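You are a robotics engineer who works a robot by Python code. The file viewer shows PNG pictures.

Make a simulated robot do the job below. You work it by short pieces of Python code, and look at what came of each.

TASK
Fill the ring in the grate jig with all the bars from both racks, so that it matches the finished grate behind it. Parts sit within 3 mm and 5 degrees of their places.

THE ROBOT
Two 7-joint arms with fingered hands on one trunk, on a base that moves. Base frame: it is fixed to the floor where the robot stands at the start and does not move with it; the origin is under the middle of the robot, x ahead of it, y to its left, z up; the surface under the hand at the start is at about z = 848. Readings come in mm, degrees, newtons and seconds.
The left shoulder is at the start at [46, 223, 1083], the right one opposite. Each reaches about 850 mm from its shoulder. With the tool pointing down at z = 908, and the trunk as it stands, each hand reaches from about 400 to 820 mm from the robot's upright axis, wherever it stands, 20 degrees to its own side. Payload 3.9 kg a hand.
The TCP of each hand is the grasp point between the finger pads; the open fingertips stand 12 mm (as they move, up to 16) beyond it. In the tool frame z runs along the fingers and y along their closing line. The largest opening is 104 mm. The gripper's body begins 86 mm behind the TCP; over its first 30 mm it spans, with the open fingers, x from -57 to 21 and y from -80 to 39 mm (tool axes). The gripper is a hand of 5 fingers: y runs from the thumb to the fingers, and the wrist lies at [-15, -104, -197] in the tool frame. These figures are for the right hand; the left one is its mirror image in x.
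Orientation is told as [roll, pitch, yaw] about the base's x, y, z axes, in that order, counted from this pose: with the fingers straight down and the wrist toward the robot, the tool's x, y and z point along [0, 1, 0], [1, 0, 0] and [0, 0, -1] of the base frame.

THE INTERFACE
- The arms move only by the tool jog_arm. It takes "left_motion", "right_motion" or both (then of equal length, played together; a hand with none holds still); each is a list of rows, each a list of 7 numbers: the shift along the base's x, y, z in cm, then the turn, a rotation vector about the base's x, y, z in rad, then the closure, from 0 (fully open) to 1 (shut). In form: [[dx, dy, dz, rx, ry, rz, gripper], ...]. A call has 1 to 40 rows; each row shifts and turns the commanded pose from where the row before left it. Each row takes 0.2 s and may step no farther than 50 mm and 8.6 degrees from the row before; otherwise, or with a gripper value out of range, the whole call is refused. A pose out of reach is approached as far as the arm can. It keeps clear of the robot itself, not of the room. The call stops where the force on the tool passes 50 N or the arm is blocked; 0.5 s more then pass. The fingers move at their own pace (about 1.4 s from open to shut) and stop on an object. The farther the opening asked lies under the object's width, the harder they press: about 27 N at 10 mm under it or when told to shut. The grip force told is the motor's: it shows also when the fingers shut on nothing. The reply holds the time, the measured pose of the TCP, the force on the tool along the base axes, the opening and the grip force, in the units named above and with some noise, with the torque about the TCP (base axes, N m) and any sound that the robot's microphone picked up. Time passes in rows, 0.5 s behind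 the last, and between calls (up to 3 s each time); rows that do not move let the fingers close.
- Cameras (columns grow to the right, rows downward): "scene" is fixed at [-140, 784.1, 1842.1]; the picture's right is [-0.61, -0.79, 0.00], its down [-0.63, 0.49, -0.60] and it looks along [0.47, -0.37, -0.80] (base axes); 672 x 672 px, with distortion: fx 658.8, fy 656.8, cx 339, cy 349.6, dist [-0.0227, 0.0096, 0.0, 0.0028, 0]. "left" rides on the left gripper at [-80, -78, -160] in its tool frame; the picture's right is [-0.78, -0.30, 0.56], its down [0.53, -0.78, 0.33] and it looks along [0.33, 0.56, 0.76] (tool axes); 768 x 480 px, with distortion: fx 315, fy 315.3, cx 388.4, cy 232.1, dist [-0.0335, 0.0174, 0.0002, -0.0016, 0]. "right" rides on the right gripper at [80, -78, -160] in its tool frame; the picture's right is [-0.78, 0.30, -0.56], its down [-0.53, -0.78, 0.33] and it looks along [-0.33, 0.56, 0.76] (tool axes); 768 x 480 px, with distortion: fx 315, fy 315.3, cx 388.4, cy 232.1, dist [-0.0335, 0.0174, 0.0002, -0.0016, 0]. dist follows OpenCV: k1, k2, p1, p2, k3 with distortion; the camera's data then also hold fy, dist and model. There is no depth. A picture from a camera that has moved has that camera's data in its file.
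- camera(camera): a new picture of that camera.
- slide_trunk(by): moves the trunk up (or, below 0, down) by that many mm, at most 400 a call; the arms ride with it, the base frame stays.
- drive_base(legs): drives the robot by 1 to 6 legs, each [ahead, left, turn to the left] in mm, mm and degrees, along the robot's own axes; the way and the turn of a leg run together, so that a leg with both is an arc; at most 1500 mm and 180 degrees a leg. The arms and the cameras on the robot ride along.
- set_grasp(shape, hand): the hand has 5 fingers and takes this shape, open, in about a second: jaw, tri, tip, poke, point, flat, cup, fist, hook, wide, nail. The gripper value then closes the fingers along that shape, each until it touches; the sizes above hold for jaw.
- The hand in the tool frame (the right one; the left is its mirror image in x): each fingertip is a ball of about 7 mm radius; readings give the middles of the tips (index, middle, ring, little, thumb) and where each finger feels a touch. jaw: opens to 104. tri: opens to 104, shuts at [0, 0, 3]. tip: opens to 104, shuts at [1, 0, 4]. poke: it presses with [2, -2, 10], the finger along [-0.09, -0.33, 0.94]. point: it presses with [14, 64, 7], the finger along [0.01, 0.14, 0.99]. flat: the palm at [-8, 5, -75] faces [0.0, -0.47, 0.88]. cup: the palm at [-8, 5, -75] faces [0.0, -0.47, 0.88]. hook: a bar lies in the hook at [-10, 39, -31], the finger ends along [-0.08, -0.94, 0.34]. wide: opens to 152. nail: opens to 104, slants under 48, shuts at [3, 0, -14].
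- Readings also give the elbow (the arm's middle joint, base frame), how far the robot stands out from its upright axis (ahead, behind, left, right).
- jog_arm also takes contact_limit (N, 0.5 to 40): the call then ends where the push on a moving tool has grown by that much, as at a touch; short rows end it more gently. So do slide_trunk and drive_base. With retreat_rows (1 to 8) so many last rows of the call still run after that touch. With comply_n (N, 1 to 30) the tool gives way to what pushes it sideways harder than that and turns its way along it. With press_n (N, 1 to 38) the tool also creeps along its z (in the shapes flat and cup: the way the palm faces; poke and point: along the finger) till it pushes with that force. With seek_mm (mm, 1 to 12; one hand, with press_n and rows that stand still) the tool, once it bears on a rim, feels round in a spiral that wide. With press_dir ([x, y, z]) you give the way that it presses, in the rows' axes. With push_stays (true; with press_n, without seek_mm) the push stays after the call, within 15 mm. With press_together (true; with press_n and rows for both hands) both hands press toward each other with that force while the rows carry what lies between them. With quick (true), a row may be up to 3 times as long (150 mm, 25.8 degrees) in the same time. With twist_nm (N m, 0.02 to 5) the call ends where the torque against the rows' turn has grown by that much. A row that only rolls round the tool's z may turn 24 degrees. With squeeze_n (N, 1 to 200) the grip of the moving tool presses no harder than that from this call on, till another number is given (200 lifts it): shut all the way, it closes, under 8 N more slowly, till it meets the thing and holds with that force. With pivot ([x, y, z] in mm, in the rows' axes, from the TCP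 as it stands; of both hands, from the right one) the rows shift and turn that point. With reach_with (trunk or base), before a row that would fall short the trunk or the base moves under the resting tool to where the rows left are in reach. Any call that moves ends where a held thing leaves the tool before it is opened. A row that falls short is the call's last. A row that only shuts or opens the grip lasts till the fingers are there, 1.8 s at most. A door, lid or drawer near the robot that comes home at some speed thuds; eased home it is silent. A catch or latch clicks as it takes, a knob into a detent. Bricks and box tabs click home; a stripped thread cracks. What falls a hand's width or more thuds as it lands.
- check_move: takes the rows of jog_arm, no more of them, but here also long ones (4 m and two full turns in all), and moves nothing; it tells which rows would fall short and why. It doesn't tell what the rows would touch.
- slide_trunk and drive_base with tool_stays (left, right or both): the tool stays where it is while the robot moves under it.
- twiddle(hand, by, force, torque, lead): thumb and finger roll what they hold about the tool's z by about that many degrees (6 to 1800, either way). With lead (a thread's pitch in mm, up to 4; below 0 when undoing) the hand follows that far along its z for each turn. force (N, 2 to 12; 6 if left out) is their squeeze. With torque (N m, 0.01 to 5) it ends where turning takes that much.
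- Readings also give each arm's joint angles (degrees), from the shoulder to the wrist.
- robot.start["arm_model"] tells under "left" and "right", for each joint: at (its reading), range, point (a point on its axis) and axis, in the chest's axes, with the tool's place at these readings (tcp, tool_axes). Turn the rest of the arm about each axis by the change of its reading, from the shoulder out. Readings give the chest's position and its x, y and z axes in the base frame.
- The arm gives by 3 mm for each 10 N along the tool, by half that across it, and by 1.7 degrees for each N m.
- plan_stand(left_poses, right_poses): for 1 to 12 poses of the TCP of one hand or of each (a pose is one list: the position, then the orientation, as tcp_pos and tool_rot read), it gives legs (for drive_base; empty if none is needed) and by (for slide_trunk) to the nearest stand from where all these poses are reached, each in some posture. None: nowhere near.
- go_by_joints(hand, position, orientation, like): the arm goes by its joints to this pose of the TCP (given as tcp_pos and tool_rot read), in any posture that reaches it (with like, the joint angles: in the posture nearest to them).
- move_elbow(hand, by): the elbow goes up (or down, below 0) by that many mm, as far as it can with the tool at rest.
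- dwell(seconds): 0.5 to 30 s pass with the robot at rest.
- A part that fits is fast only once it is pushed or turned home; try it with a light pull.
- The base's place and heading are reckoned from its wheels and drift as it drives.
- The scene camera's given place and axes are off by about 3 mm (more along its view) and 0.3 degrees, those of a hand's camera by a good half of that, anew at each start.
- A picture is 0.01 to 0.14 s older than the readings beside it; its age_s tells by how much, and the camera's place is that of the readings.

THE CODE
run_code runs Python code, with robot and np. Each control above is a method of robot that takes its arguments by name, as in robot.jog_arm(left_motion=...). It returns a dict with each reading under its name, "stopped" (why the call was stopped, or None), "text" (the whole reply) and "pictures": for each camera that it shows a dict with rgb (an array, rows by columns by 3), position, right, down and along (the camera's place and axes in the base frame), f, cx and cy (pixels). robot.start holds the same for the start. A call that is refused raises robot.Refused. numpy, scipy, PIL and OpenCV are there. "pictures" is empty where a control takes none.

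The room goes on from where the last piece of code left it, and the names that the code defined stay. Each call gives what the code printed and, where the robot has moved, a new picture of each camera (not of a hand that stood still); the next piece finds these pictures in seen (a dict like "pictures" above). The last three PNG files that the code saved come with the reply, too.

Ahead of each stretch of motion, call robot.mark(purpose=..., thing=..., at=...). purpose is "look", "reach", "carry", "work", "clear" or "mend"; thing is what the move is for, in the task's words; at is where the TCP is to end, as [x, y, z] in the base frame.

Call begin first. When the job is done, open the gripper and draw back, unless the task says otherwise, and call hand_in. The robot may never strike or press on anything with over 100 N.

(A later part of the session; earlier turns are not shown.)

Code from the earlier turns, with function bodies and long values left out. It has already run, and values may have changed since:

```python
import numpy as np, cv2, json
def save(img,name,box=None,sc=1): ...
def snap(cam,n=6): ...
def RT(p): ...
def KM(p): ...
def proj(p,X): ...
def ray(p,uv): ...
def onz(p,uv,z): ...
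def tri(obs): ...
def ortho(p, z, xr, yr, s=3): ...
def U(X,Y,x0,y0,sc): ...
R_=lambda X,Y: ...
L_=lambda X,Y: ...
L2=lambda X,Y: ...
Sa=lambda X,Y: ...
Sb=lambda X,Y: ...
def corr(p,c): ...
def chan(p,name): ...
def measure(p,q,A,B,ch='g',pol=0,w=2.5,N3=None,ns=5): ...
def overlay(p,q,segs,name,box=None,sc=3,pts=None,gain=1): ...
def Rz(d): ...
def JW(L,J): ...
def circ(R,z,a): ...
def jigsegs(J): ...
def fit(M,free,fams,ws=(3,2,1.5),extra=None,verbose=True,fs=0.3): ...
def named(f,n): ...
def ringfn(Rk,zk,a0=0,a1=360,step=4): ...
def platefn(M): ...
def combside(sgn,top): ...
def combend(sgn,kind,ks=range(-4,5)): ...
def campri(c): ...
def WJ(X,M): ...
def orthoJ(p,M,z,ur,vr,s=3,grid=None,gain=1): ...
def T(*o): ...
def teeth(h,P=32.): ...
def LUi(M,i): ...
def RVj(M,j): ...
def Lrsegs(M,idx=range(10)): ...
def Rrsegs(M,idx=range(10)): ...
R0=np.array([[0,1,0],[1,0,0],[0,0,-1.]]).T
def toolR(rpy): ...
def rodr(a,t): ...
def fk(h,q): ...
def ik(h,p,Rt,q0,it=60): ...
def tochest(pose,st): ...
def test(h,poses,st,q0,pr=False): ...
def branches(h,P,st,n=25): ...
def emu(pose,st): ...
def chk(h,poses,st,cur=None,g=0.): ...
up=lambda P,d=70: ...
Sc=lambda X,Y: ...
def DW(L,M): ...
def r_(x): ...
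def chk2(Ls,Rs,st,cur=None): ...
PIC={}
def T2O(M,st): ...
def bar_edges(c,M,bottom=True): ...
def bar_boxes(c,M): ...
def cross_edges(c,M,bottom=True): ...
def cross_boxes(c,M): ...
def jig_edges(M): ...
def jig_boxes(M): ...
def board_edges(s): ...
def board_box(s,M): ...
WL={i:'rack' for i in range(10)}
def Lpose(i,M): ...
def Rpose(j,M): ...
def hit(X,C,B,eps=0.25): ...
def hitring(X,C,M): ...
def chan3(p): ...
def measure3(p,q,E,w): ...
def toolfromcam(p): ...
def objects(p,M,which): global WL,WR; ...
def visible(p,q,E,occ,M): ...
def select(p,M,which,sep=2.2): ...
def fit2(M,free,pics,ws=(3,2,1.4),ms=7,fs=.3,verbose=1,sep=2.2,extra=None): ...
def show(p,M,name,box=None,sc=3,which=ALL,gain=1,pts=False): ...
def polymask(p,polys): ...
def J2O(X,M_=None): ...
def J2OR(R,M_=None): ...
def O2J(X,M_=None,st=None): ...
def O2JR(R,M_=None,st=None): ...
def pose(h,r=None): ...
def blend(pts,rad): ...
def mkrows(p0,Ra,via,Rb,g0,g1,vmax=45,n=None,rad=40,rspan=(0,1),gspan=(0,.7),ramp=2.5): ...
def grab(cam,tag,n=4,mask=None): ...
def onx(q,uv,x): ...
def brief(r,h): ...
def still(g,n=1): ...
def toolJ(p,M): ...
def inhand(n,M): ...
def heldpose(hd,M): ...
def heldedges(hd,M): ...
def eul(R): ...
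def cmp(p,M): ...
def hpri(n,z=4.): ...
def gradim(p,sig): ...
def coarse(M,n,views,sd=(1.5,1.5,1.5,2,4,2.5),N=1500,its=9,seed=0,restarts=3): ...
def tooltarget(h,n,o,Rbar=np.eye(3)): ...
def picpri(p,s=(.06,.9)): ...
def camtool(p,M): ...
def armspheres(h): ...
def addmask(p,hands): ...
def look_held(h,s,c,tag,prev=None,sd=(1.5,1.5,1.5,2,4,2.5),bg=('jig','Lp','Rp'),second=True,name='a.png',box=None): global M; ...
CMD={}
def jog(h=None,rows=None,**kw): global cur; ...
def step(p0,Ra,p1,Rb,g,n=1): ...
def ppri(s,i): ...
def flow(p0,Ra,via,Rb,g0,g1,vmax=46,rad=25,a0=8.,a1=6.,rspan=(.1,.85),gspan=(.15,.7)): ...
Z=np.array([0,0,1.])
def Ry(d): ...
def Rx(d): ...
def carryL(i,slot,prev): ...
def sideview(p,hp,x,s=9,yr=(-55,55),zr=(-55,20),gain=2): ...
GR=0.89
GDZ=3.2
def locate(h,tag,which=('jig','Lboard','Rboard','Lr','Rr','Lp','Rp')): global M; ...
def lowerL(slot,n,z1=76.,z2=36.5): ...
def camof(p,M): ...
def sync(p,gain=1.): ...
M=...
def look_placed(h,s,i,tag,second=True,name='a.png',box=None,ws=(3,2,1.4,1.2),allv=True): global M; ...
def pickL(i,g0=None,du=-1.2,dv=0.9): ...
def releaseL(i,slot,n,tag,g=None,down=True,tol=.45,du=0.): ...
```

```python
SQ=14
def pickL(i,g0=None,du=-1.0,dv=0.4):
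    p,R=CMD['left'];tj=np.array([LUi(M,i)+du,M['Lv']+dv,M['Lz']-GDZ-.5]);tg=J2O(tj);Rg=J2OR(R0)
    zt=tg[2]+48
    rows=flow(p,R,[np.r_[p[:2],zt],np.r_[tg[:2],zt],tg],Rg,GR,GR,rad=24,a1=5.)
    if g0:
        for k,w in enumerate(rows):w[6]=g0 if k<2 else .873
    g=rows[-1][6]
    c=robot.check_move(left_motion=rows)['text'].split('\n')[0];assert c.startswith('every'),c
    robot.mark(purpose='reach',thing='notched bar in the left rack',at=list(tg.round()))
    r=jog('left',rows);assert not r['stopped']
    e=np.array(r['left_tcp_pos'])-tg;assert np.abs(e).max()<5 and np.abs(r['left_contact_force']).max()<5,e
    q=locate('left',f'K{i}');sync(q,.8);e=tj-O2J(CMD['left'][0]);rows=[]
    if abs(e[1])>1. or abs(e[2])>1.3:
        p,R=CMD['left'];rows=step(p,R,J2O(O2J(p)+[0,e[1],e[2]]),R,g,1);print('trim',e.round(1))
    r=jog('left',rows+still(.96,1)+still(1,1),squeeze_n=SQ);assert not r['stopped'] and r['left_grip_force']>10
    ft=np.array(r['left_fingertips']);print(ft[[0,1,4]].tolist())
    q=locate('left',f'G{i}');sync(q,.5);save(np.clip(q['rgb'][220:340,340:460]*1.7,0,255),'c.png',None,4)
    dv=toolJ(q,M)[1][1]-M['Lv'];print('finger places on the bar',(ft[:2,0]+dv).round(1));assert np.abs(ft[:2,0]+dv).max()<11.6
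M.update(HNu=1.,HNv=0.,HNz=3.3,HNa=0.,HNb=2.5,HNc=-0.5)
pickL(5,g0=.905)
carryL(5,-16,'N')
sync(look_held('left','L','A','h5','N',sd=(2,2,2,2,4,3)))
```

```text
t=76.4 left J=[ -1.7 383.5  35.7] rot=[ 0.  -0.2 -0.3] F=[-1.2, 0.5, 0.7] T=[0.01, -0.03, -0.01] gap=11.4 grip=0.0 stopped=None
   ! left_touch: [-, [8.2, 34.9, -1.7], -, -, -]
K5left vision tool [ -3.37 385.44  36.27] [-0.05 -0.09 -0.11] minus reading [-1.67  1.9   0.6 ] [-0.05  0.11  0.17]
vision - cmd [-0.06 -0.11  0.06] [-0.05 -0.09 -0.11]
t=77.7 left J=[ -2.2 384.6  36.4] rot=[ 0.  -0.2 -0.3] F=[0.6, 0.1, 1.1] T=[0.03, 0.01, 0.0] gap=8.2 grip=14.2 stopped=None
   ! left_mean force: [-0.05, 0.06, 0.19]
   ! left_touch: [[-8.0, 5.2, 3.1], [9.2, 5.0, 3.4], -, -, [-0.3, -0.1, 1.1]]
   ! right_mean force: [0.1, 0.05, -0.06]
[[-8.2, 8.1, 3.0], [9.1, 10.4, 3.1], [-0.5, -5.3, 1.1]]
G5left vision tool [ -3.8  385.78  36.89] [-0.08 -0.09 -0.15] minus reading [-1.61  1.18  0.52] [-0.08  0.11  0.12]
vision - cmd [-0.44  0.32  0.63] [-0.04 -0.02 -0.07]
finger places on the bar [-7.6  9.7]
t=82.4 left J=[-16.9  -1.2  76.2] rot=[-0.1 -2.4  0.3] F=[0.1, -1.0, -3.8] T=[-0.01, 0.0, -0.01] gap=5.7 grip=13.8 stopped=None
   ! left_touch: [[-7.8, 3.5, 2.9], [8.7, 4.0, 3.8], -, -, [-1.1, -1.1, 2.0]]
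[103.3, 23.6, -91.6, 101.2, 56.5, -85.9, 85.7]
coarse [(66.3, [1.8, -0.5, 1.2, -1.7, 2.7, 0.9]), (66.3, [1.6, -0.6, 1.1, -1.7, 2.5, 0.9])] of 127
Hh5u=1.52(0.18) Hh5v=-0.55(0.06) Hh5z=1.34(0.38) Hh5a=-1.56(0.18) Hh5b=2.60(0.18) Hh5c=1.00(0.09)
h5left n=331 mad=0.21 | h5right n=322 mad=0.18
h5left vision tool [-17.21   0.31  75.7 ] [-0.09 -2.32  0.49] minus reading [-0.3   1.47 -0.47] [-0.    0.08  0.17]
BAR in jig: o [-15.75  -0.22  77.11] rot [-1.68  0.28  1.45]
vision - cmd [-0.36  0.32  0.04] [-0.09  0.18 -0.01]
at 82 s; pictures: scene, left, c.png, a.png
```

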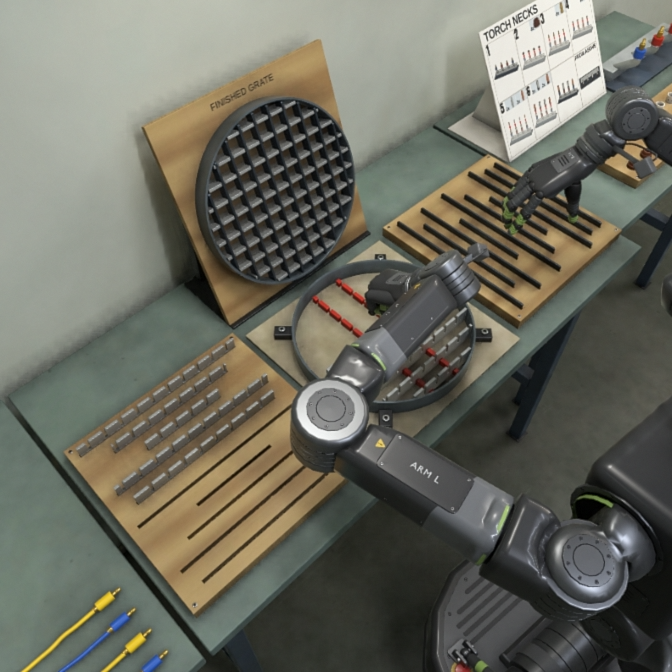

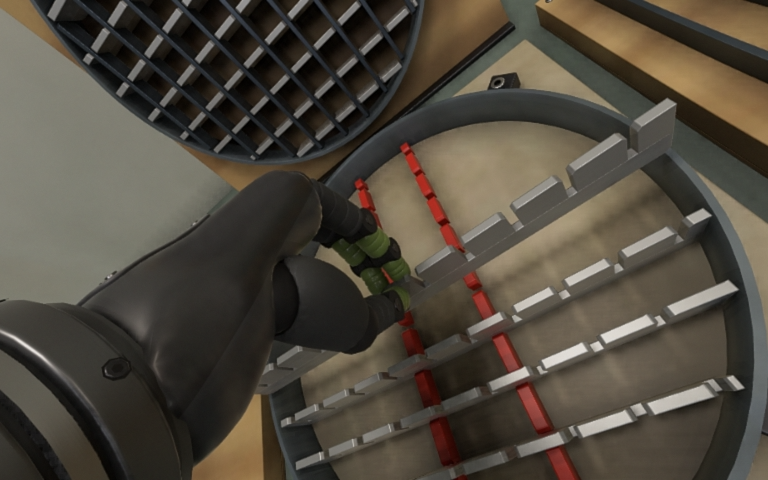

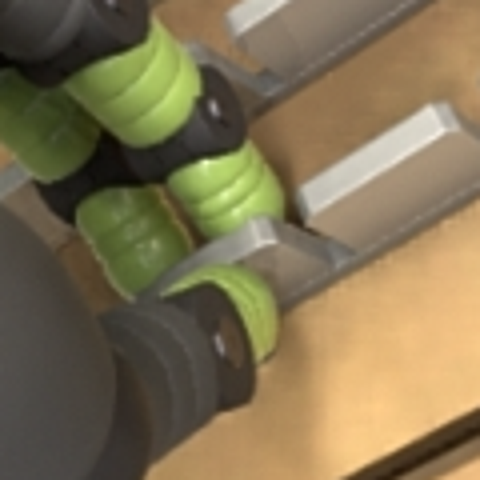

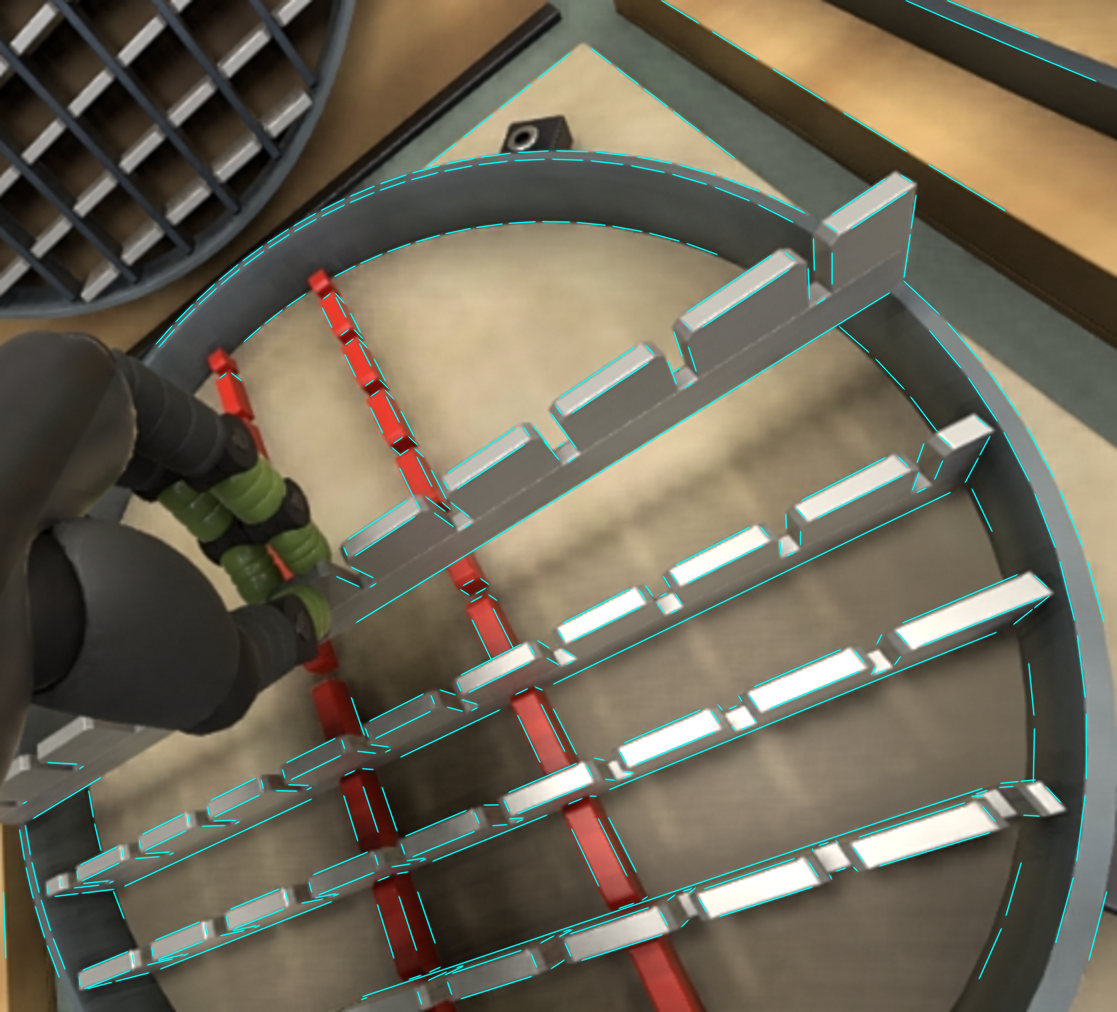

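```python
lowerL(-16,'h5',z1=76.5,z2=37.)
sync(look_held('left','L','A','i5','h5',sd=(1,1,1,1,2,1)),.6)
```

```text
t=85.0 left J=[-16.2  -0.9  35.3] rot=[ 1.9 -2.8 -1.1] F=[-0.2, -0.4, -4.1] T=[0.0, 0.0, -0.02] gap=5.6 grip=14.0 stopped=None
   ! left_touch: [[-7.8, 4.1, 2.6], [8.4, 4.7, 3.1], -, -, [-0.5, -1.0, 2.8]]
coarse [(54.8, [1.4, -0.3, 1.3, -2.1, 4.7, 0.8]), (54.8, [1.4, -0.3, 1.3, -2.1, 4.7, 0.8])] of 124
Hi5u=1.33(0.12) Hi5v=-0.18(0.06) Hi5z=1.38(0.26) Hi5a=-2.37(0.12) Hi5b=3.99(0.30) Hi5c=0.81(0.05)
i5left n=290 mad=0.21 | i5right n=300 mad=0.19
i5left vision tool [-16.94   0.16  35.39] [ 1.73 -2.71 -0.9 ] minus reading [-0.76  1.09  0.12] [-0.14  0.11  0.13]
BAR in jig: o [-15.68  -0.08  36.82] rot [-0.63  1.29 -0.08]
vision - cmd [ 0.51 -0.45 -0.21] [ 0.17 -0.11  0.1 ]
at 85 s; pictures: scene, left, a.png
```

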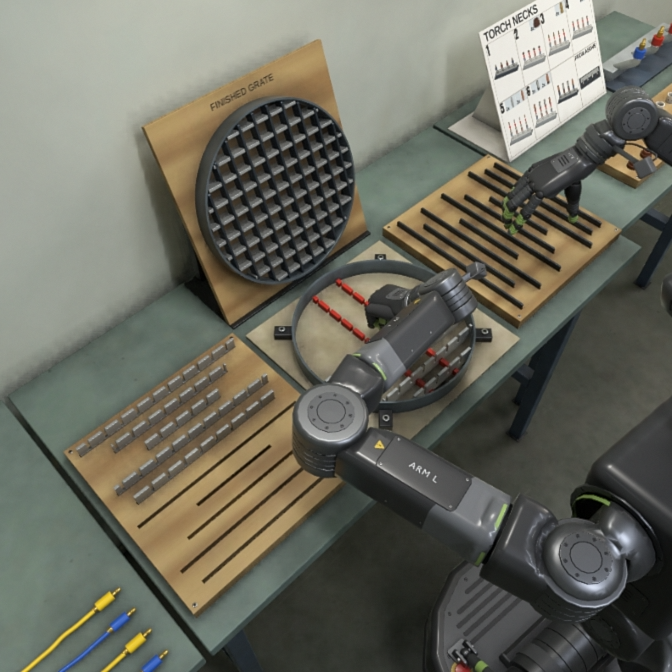

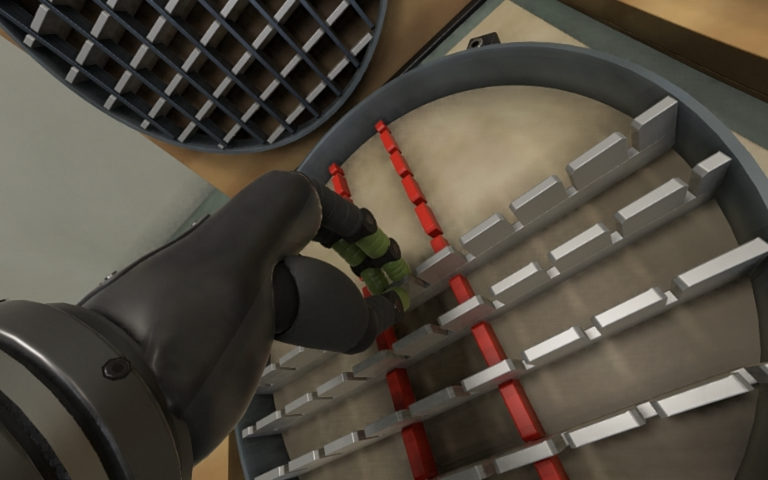

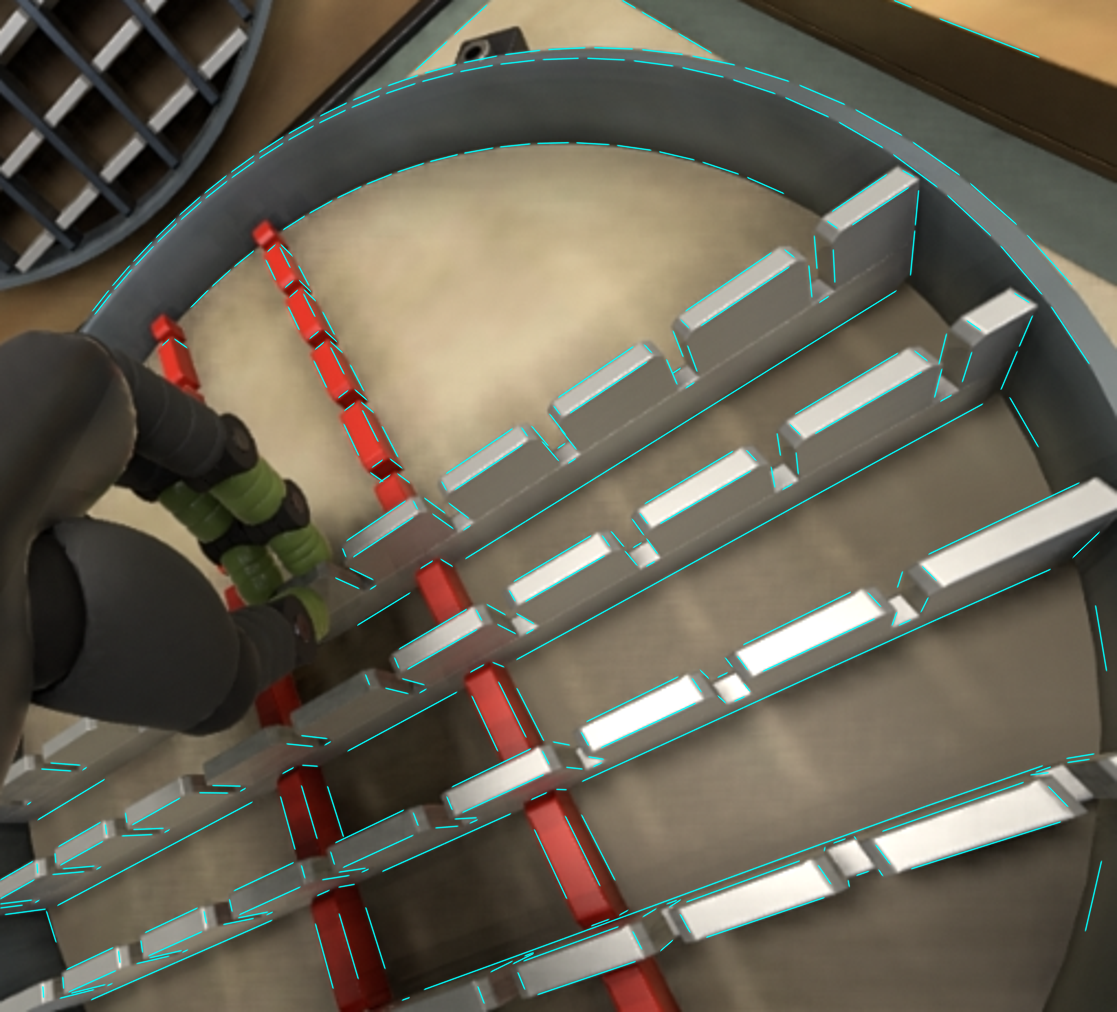

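```python
q=releaseL(5,-16,'i5','p5',tol=.6)
assert abs(M['Lp5v'])<1.2 and abs(M['Lp5z'])<1
pickL(4,du=-1.4)
carryL(4,80,'N')
sync(look_held('left','L','C','h4','N',sd=(2,2,2,2,4,3)))
```

```text
trim [ 0.31  0.18 -1.22]
t=86.4 left J=[-15.7  -1.3  34. ] rot=[ 1.8 -2.8 -1. ] F=[0.3, 0.3, 0.1] T=[-0.02, 0.0, 0.01] gap=8.7 grip=0.0 stopped=None
   ! left_mean force: [-0.04, 0.05, -0.98]
   ! right_mean force: [0.07, -0.02, -0.09]
Lp5u=0.49(0.11) Lp5v=0.49(0.06) Lp5z=0.13(0.19) Lp5a=-0.03(0.08) Lp5b=0.65(0.24) Lp5c=0.08(0.05) Lp6v=0.55(0.21) Lp7v=0.09(0.07) Lp8v=-1.13(0.06) Lp9v=-0.18(0.07)
p5left n=288 mad=0.20 | p5right n=296 mad=0.17
vision - cmd [ 0.65 -0.28  0.33] [ 0.04 -0.1   0.06]
t=90.9 left J=[ 31.1 384.2  35.5] rot=[-0.1 -0.1 -0.6] F=[-0.7, 0.1, 0.0] T=[0.02, -0.04, 0.0] gap=12.8 grip=0.0 stopped=None
K4left vision tool [ 30.09 385.29  36.  ] [-0.05 -0.01 -0.42] minus reading [-0.98  1.09  0.53] [0.05 0.09 0.16]
vision - cmd [-0.18 -0.26 -0.21] [-0.05 -0.01 -0.42]
t=92.2 left J=[ 31.1 384.   35. ] rot=[-0.1 -0.1 -0.6] F=[0.4, -0.7, -1.0] T=[0.03, -0.02, -0.04] gap=5.9 grip=13.7 stopped=None
   ! left_mean force: [0.22, 0.23, 0.25]
   ! left_touch: [[-8.3, 3.7, 3.3], [9.6, 3.9, 3.2], -, -, [0.4, -1.0, 2.6]]
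   ! right_mean force: [0.01, 0.01, 0.08]
[[-8.2, 9.3, 3.7], [8.5, 8.1, 2.7], [0.0, -6.7, 1.4]]
G4left vision tool [ 30.56 385.03  35.35] [-0.1   0.04 -0.42] minus reading [-0.58  1.03  0.37] [0.   0.14 0.15]
vision - cmd [ 0.44 -0.32 -0.7 ] [-0.06  0.04 -0.09]
finger places on the bar [-8.3  8.4]
t=97.2 left J=[79.2  0.5 75.2] rot=[-0.3 -2.6  1. ] F=[-0.6, 0.1, -4.1] T=[-0.02, 0.0, 0.02] gap=4.2 grip=14.3 stopped=None
   ! left_touch: [[-8.5, 4.0, 2.7], [8.2, 4.7, 3.3], -, -, [0.5, -0.4, 1.8]]
[102.5, 18.2, -92.4, 78.1, 58.0, -75.6, 71.8]
coarse [(66.2, [1.1, 0.5, 3.9, -0.6, 1.7, 1.5]), (66.1, [1.1, 0.5, 4.0, -0.5, 1.9, 1.6])] of 122
Hh4u=1.02(0.17) Hh4v=0.43(0.06) Hh4z=3.88(0.29) Hh4a=-0.37(0.16) Hh4b=1.77(0.20) Hh4c=1.68(0.09)
h4left n=157 mad=0.23 | h4right n=349 mad=0.18
h4left vision tool [78.64  0.76 75.71] [-0.15 -2.59  0.94] minus reading [-0.52  0.27  0.53] [ 0.13  0.02 -0.08]
BAR in jig: o [79.48  1.21 79.62] rot [-0.57 -0.81  2.6 ]
vision - cmd [-0.5   0.76  0.05] [-0.16 -0.09  0.43]
at 97 s; pictures: scene, left, c.png, a.png
```

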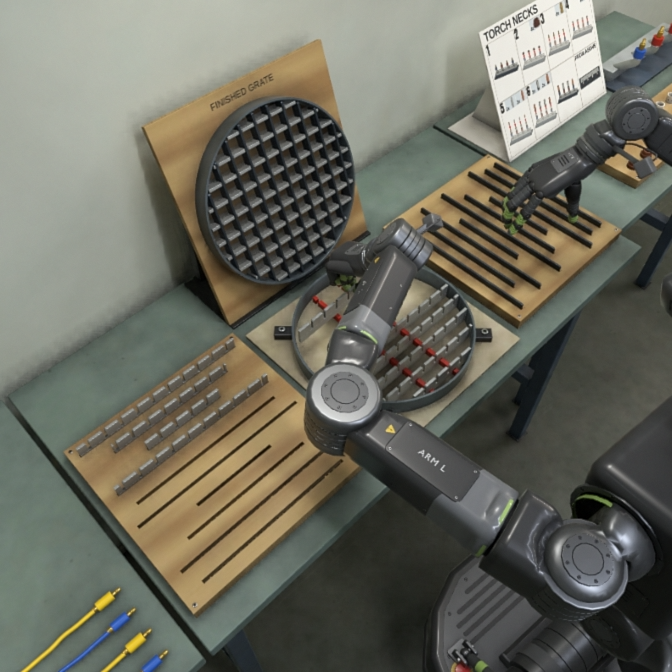

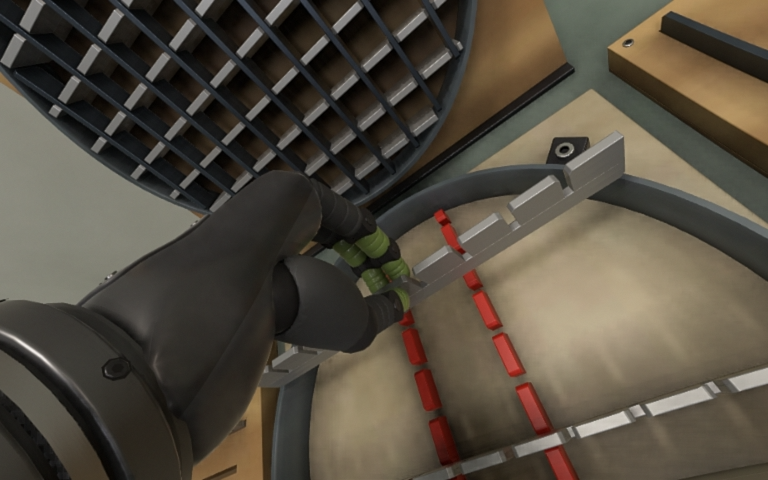

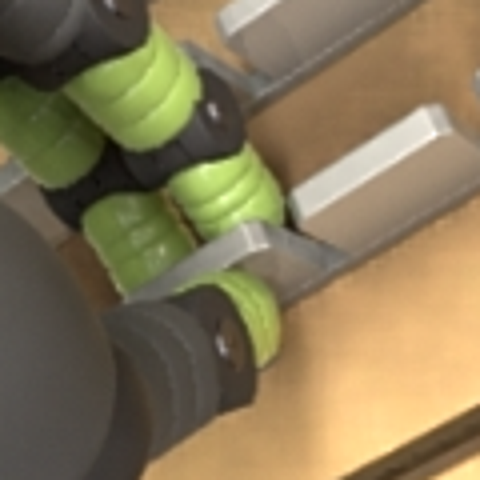

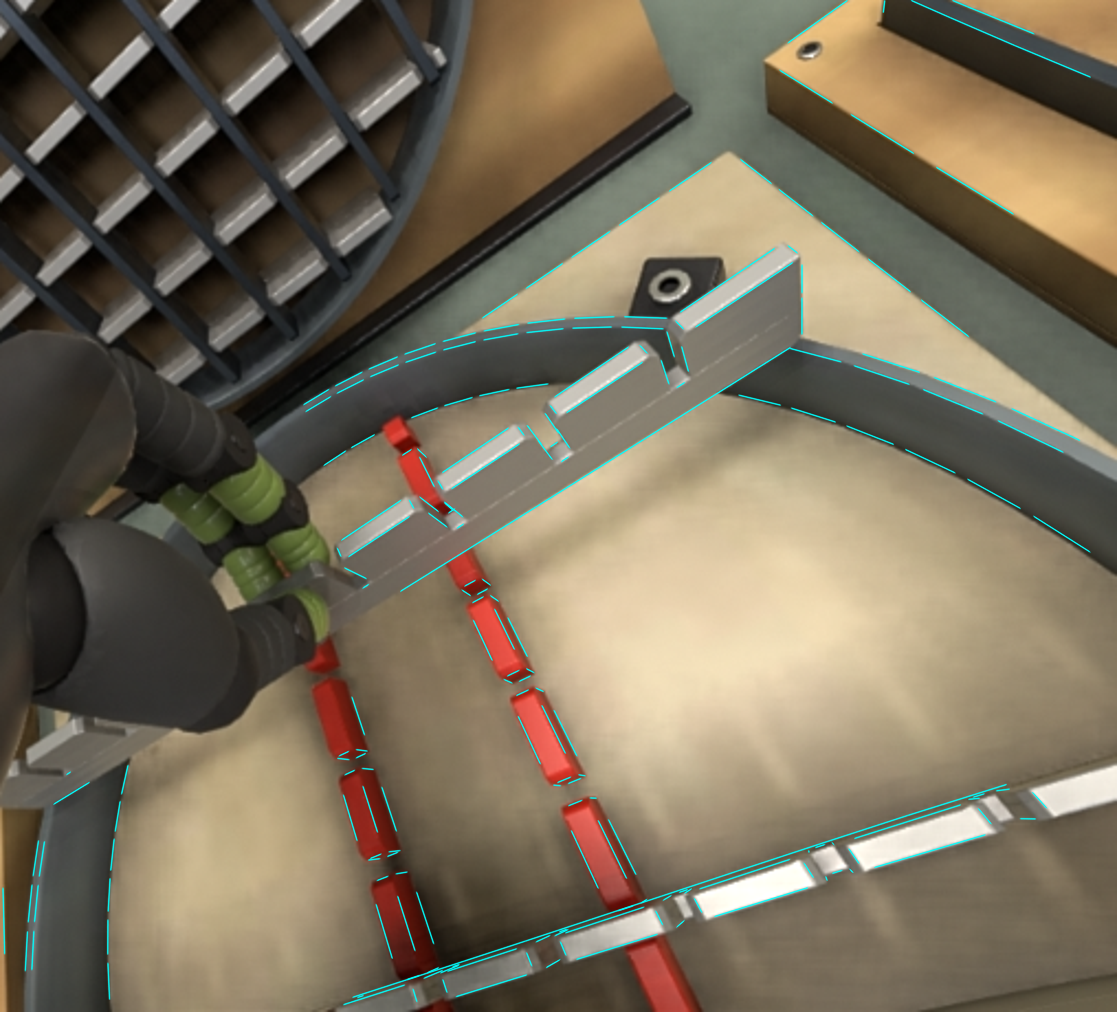

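```python
lowerL(80,'h4',z1=76.5,z2=36.6)
sync(look_held('left','L','C','i4','h4',sd=(1,1,1,1,2,1.5)),.6)
```

```text
t=99.8 left J=[81.  -2.2 49.7] rot=[ 0.6 -2.  -2.1] F=[-0.4, -0.3, 0.2] T=[0.04, -0.01, 0.0] gap=4.0 grip=14.5 stopped=stopped in row 11 (left hand): the force on the tool changed by as much as was asked; the commanded pose now lies on the row's line, as far along as the tool got
   ! left_touch: [[-9.4, 4.5, 3.1], [8.0, 4.5, 2.8], -, -, [-0.3, -1.7, 2.8]]
   ! stopped in row 11 (left hand): the force on the tool changed by as much as was asked; the commanded pose now lies on the row's line, as far along as the tool got
coarse [(41.0, [0.6, 0.1, 4.3, 3.0, 4.7, -2.6]), (40.5, [0.5, 0.1, 4.0, 3.0, 4.3, -2.6])] of 114
Hi4u=1.26(0.18) Hi4v=0.02(0.09) Hi4z=4.07(0.36) Hi4a=6.43(0.18) Hi4b=6.54(0.23) Hi4c=-0.98(0.09)
i4left n=162 mad=0.20 | i4right n=340 mad=0.19
i4left vision tool [80.16 -1.21 48.87] [ 0.64 -2.   -2.01] minus reading [-0.81  1.02 -0.81] [0.07 0.01 0.05]
BAR in jig: o [81.28 -1.28 52.98] rot [ 7.2   4.44 -2.84]
vision - cmd [-0.81  1.02 -0.81] [0.07 0.01 0.05]
at 100 s; pictures: scene, left, a.png
```

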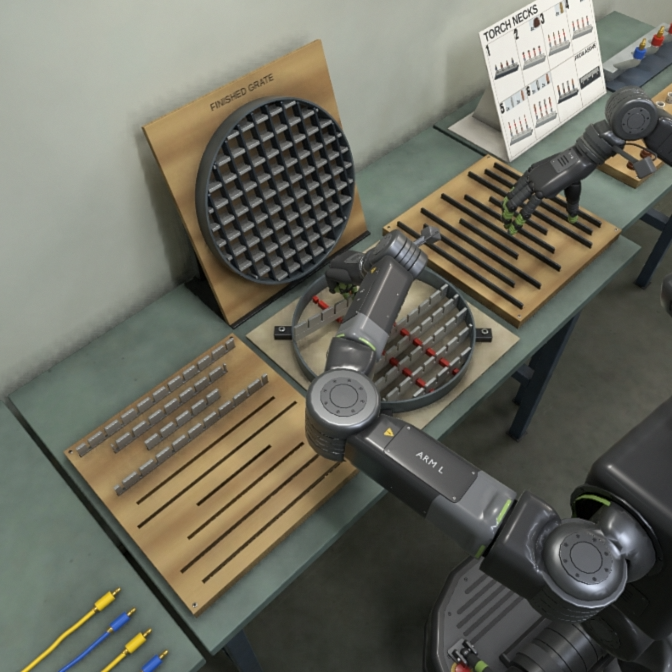

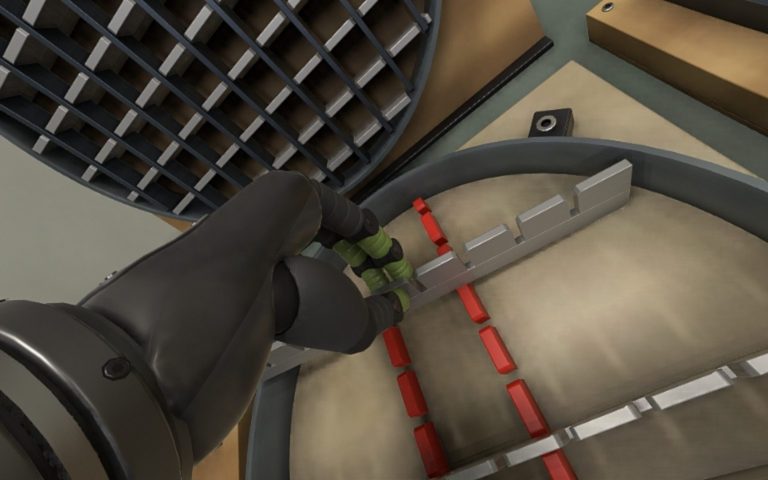

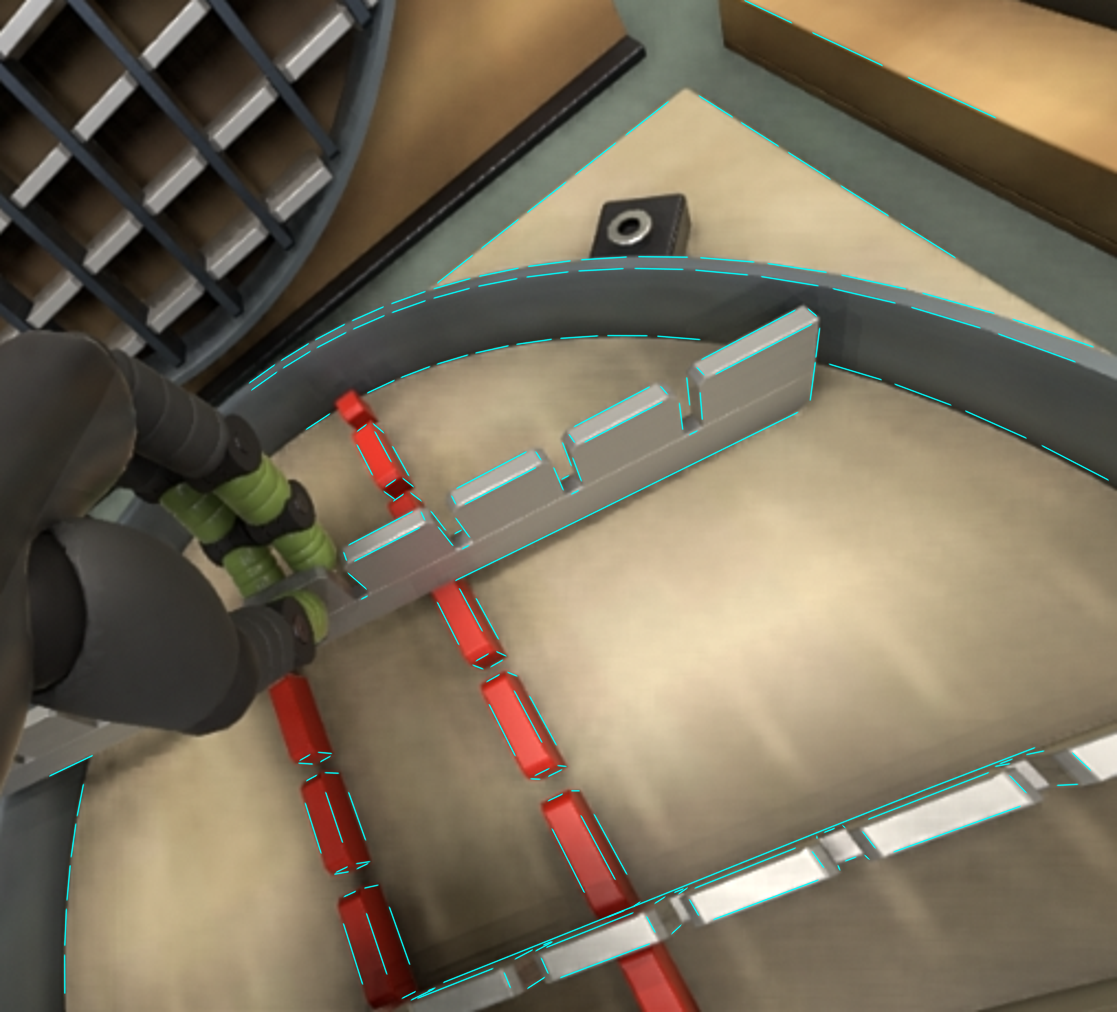

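```python
sync(PIC['i4left'])
p,R=CMD['left'];tg,Rg=tooltarget('left','i4',[80,-1,64.5],Rx(4.5)@Ry(1))
robot.mark(purpose='mend',thing='notched bar',at=list(tg.round()))
rows=step(p,R,p+5*Z,R,1,1)+step(p+5*Z,R,tg,Rg,1,5)+still(1,2)
r=jog('left',rows)
sync(look_held('left','L','C','j4','i4',sd=(1,1,1,2.5,2.5,2.5)))
```

```text
vision - cmd [-0.32  0.41 -0.32] [0.03 0.   0.02]
t=101.4 left J=[78.6 -1.  59.9] rot=[-2.2 -5.1  0.7] F=[0.2, 0.6, -3.7] T=[0.0, 0.01, 0.03] gap=4.1 grip=14.2 stopped=None
   ! left_mean force: [-0.13, -0.16, -3.62]
   ! left_touch: [[-9.0, 3.7, 2.7], [8.7, 3.3, 2.8], -, -, [-0.3, -0.8, 2.6]]
   ! right_mean force: [-0.16, 0.01, 0.33]
coarse [(51.5, [0.9, 0.1, 4.5, 4.2, 5.2, 0.6]), (51.5, [0.9, 0.1, 4.6, 4.3, 5.3, 0.6])] of 101
Hj4u=0.94(0.16) Hj4v=0.12(0.08) Hj4z=3.70(0.29) Hj4a=3.83(0.16) Hj4b=5.34(0.25) Hj4c=0.60(0.08)
j4left n=153 mad=0.22 | j4right n=341 mad=0.18
j4left vision tool [78.66 -0.12 59.22] [-2.   -5.25  0.75] minus reading [ 0.06  0.84 -0.65] [ 0.16 -0.13  0.13]
BAR in jig: o [79.26  0.15 62.99] rot [1.76 0.13 1.43]
vision - cmd [-0.48  1.05 -1.11] [-0.08  0.33 -0.08]
at 101 s; pictures: scene, left, a.png
```

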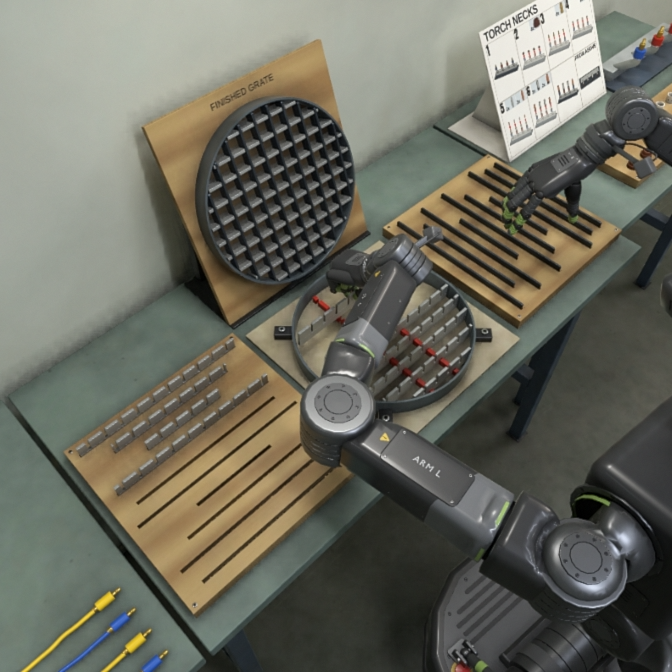

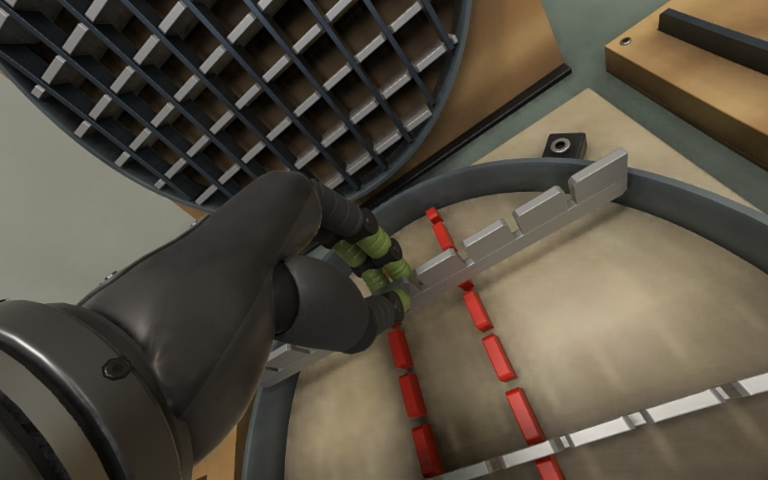

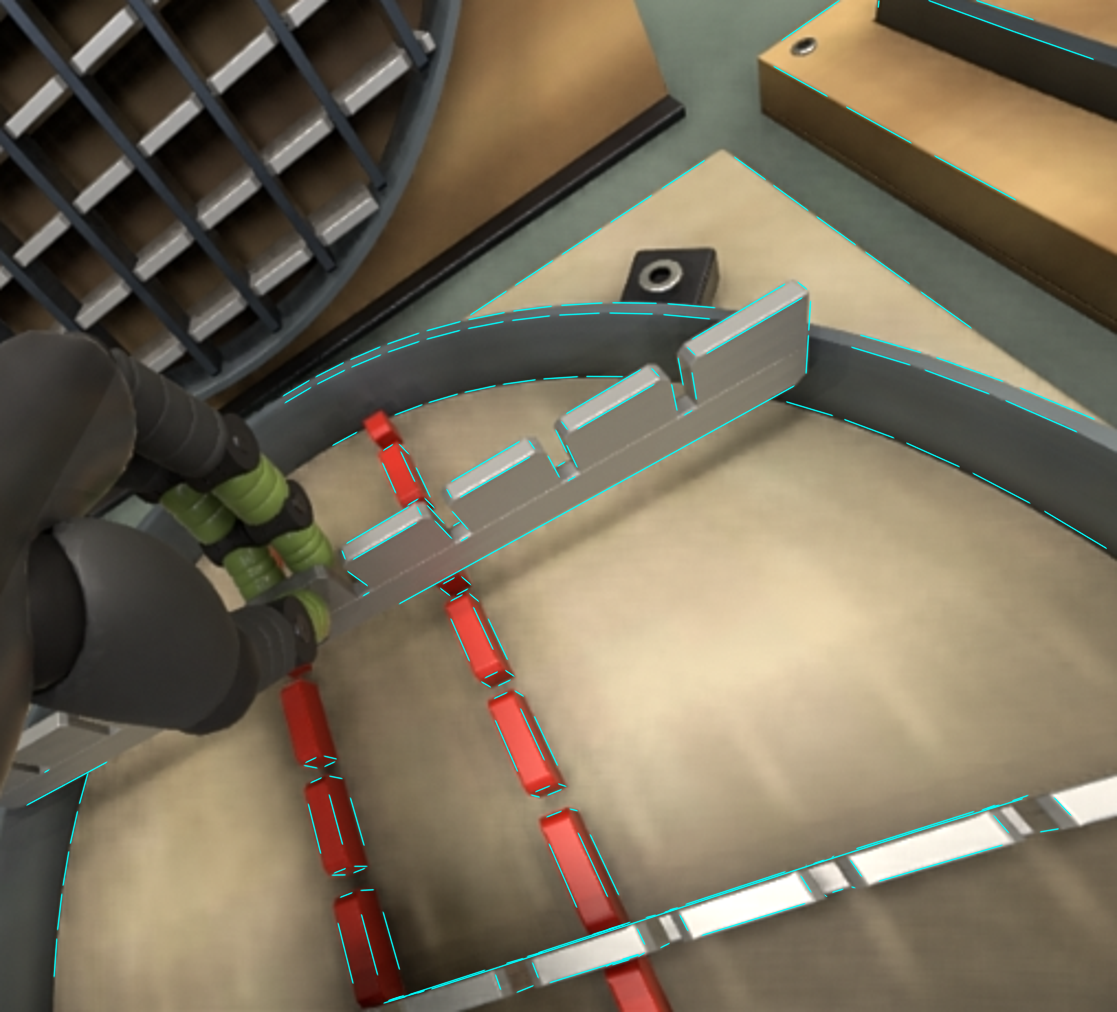

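```python
p,R=CMD['left'];t1,Rg=tooltarget('left','j4',[80,0,55],Rz(.4)@Rx(.4));t2,_=tooltarget('left','j4',[80,0,36.8],Rz(.4)@Rx(.4))
robot.mark(purpose='carry',thing='notched bar',at=list(t2.round()))
r=jog('left',step(p,R,t1,Rg,1,3)+step(t1,Rg,t2,Rg,1,4),contact_limit=8)
sync(look_held('left','L','C','k4','j4',sd=(1,1,1,2,2,1.5)),.6)
```

```text
t=103.3 left J=[80.  -1.9 33.3] rot=[-3.3 -5.3  0. ] F=[0.1, 1.0, -3.5] T=[-0.02, 0.05, 0.0] gap=4.1 grip=13.9 stopped=None
   ! left_touch: [[-8.2, 3.8, 2.9], [8.3, 3.0, 2.9], -, -, [0.3, -1.0, 2.9]]
coarse [(46.1, [0.7, 0.0, 3.3, 3.6, 4.8, 0.3]), (46.1, [0.7, 0.1, 3.4, 3.6, 4.7, 0.3])] of 88
Hk4u=0.89(0.19) Hk4v=0.17(0.09) Hk4z=3.47(0.38) Hk4a=3.44(0.20) Hk4b=4.42(0.21) Hk4c=0.08(0.10)
k4left n=140 mad=0.17 | k4right n=328 mad=0.18
k4left vision tool [78.84 -1.34 33.29] [-3.19 -5.34 -0.08] minus reading [-1.17  0.57  0.01] [ 0.1  -0.04  0.06]
BAR in jig: o [79.41 -0.98 36.81] rot [ 0.25 -0.93  0.04]
vision - cmd [-0.57 -1.    0.25] [0.22 0.01 0.16]
at 103 s; pictures: scene, left, a.png
```

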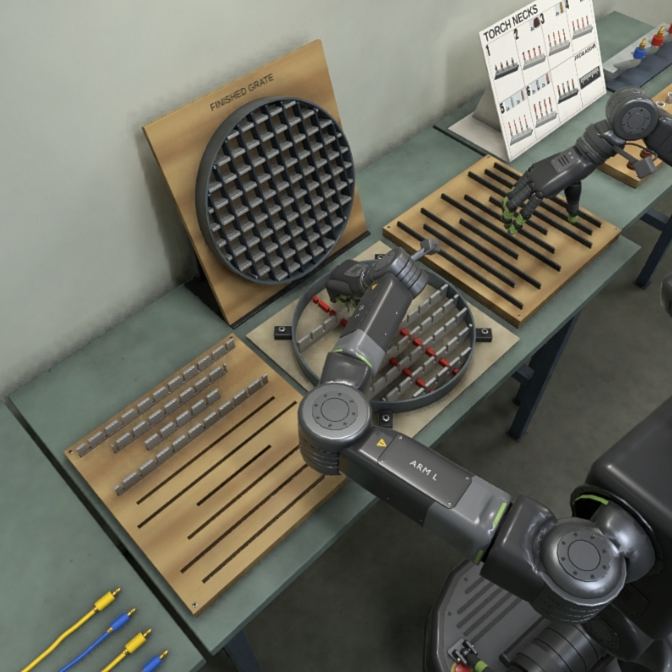

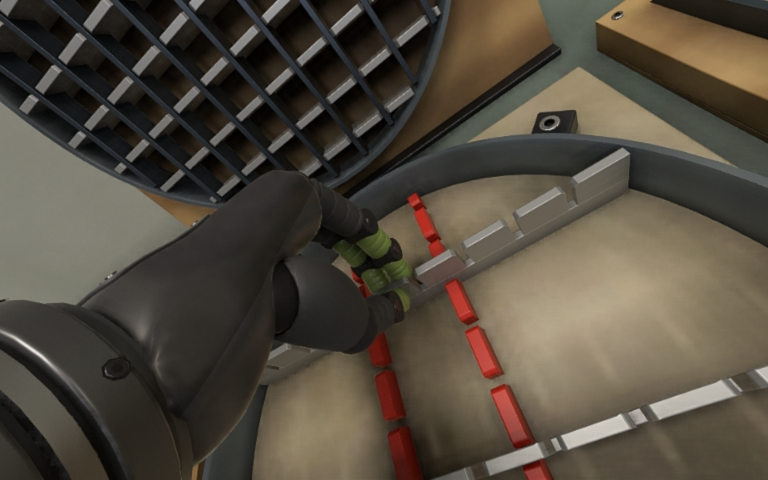

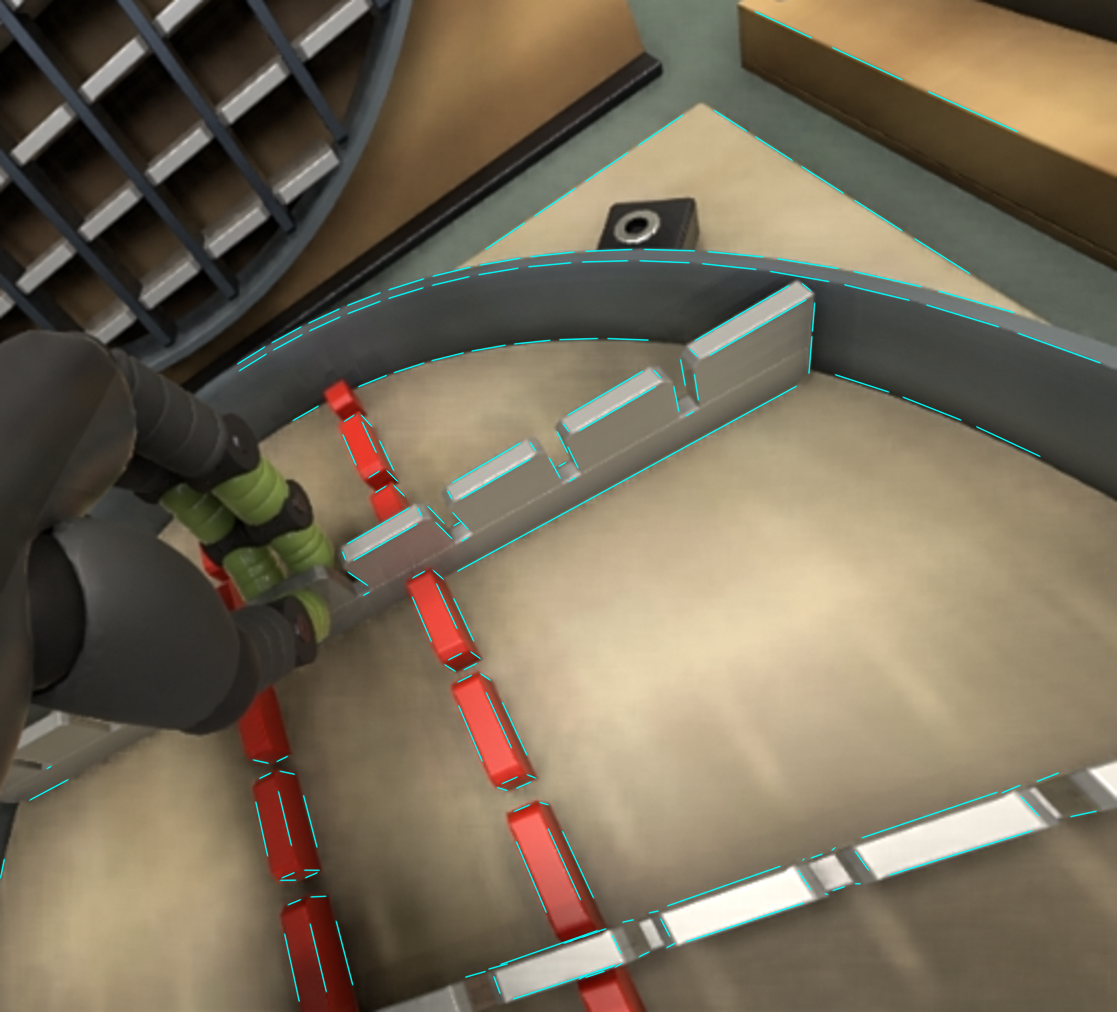

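```python
q=releaseL(4,80,'k4','p4',tol=.45)
assert abs(M['Lp4v'])<1.3 and abs(M['Lp4z'])<1
def carryL(i,slot,prev):
    p,R=CMD['left'];tg,Rg=tooltarget('left',prev,[slot,0,80]);zt=tg[2]+20
    rows=flow(p,R,[np.r_[p[:2],zt],np.r_[tg[:2],zt],tg],Rg,1,1,rad=22,a0=6.,a1=5.,vmax=42,rspan=(.15,.75))+still(1,3)
    c=robot.check_move(left_motion=rows)['text'].split('\n')[0];assert c.startswith('every'),c
    robot.mark(purpose='carry',thing='notched bar',at=list((tg-43*Z).round()))
    r=jog('left',rows);WL[i]='hand';print(r['left_joint angles'])
def lowerL(slot,n,z1=76.5,z2=36.6):
    p,R=CMD['left'];t1,Rg=tooltarget('left',n,[slot,0,z1]);t2,_=tooltarget('left',n,[slot,0,z2])
    a=np.linalg.norm(eul(Rg@R.T));k=1 if a<.8 else 3 if a<2 else 4
    rows=step(p,R,t1,Rg,1,k)+step(t1,Rg,t1-6*Z,Rg,1,2)+step(t1-6*Z,Rg,t2,Rg,1,int(np.ceil((z1-6-z2)/4.9)))
    return jog('left',rows,contact_limit=7)
M.update(HNc=0.3,HNb=2.3);SQ=15
pickL(3,du=-1.4)
carryL(3,48,'N')
sync(look_held('left','L','B','h3','N',sd=(2,2,2,2,4,3)))
```

```text
trim [-0.03  0.47 -1.21]
t=105.0 left J=[80.  -2.1 31.9] rot=[-3.3 -5.3  0. ] F=[0.3, -0.3, 0.6] T=[-0.03, -0.03, 0.0] gap=11.3 grip=0.0 stopped=None
   ! left_mean force: [0.05, -0.03, -0.81]
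   ! right_mean force: [-0.04, -0.13, -0.31]
Lp4u=-0.07(0.16) Lp4v=-0.18(0.08) Lp4z=0.14(0.22) Lp4a=-0.02(0.09) Lp4b=-0.78(0.19) Lp4c=0.41(0.07) Lp5v=0.22(0.09) Lp6v=0.71(0.21) Lp7v=0.15(0.18) Lp8v=-1.02(0.16) Lp9v=0.09(0.18)
p4left n=142 mad=0.16 | p4right n=336 mad=0.18
vision - cmd [ 0.14 -0.27  0.02] [0.02 0.02 0.03]
t=109.7 left J=[ 65.1 384.5  37.8] rot=[-0.4 -0.2 -0.2] F=[-0.2, 0.2, -0.4] T=[0.02, 0.0, -0.04] gap=9.9 grip=0.1 stopped=None
K3left vision tool [ 64.13 386.46  37.06] [-0.25 -0.14 -0.18] minus reading [-0.99  1.94 -0.72] [ 0.15  0.05 -0.  ]
vision - cmd [-0.12  0.91  0.84] [-0.25 -0.14 -0.18]
t=111.0 left J=[ 64.4 384.1  34.7] rot=[-0.3 -0.3 -0.3] F=[0.3, -0.2, 1.0] T=[-0.01, -0.05, -0.02] gap=6.6 grip=14.8 stopped=None
   ! left_mean force: [0.41, -0.14, 0.03]
   ! left_touch: [[-8.5, 3.3, 2.7], [9.3, 4.3, 3.1], -, -, [0.5, -0.2, 1.8]]
   ! right_mean force: [0.1, -0.16, 0.03]
[[-7.8, 9.1, 2.7], [9.1, 9.7, 3.0], [-0.2, -6.4, 0.6]]
G3left vision tool [ 64.03 385.62  35.98] [-0.35 -0.12 -0.19] minus reading [-0.34  1.51  1.31] [-0.05  0.18  0.08]
vision - cmd [-0.13 -0.66 -0.91] [-0.15 -0.   -0.05]
finger places on the bar [-7.3  9.6]
t=116.2 left J=[47.6 -0.5 76.7] rot=[ 0.  -2.2 -0.1] F=[0.2, -0.3, -4.2] T=[0.0, -0.02, 0.03] gap=3.6 grip=15.3 stopped=None
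   ! left_mean force: [0.15, -0.11, -4.02]
   ! left_touch: [[-8.6, 3.4, 2.4], [8.6, 4.7, 2.8], -, -, [-1.2, -1.5, 1.9]]
   ! right_mean force: [-0.22, -0.05, -0.21]
[102.4, 20.7, -91.9, 86.2, 57.3, -78.5, 75.4]
coarse [(68.5, [0.1, -0.7, 4.1, 0.1, 1.9, -1.6]), (68.5, [0.1, -0.7, 4.1, 0.1, 2.0, -1.5])] of 131
Hh3u=0.45(0.13) Hh3v=-0.66(0.07) Hh3z=2.95(0.21) Hh3a=-0.63(0.10) Hh3b=1.61(0.20) Hh3c=-1.77(0.05)
h3left n=249 mad=0.24 | h3right n=361 mad=0.17
h3left vision tool [4.780e+01 5.000e-02 7.588e+01] [-0.03 -2.23 -0.09] minus reading [ 0.24  0.56 -0.8 ] [-0.03 -0.03 -0.01]
BAR in jig: o [48.14 -0.61 78.84] rot [-0.63 -0.62 -1.87]
vision - cmd [ 0.67  0.05 -0.78] [-0.04  0.07  0.21]
at 116 s; pictures: scene, left, c.png, a.png
```

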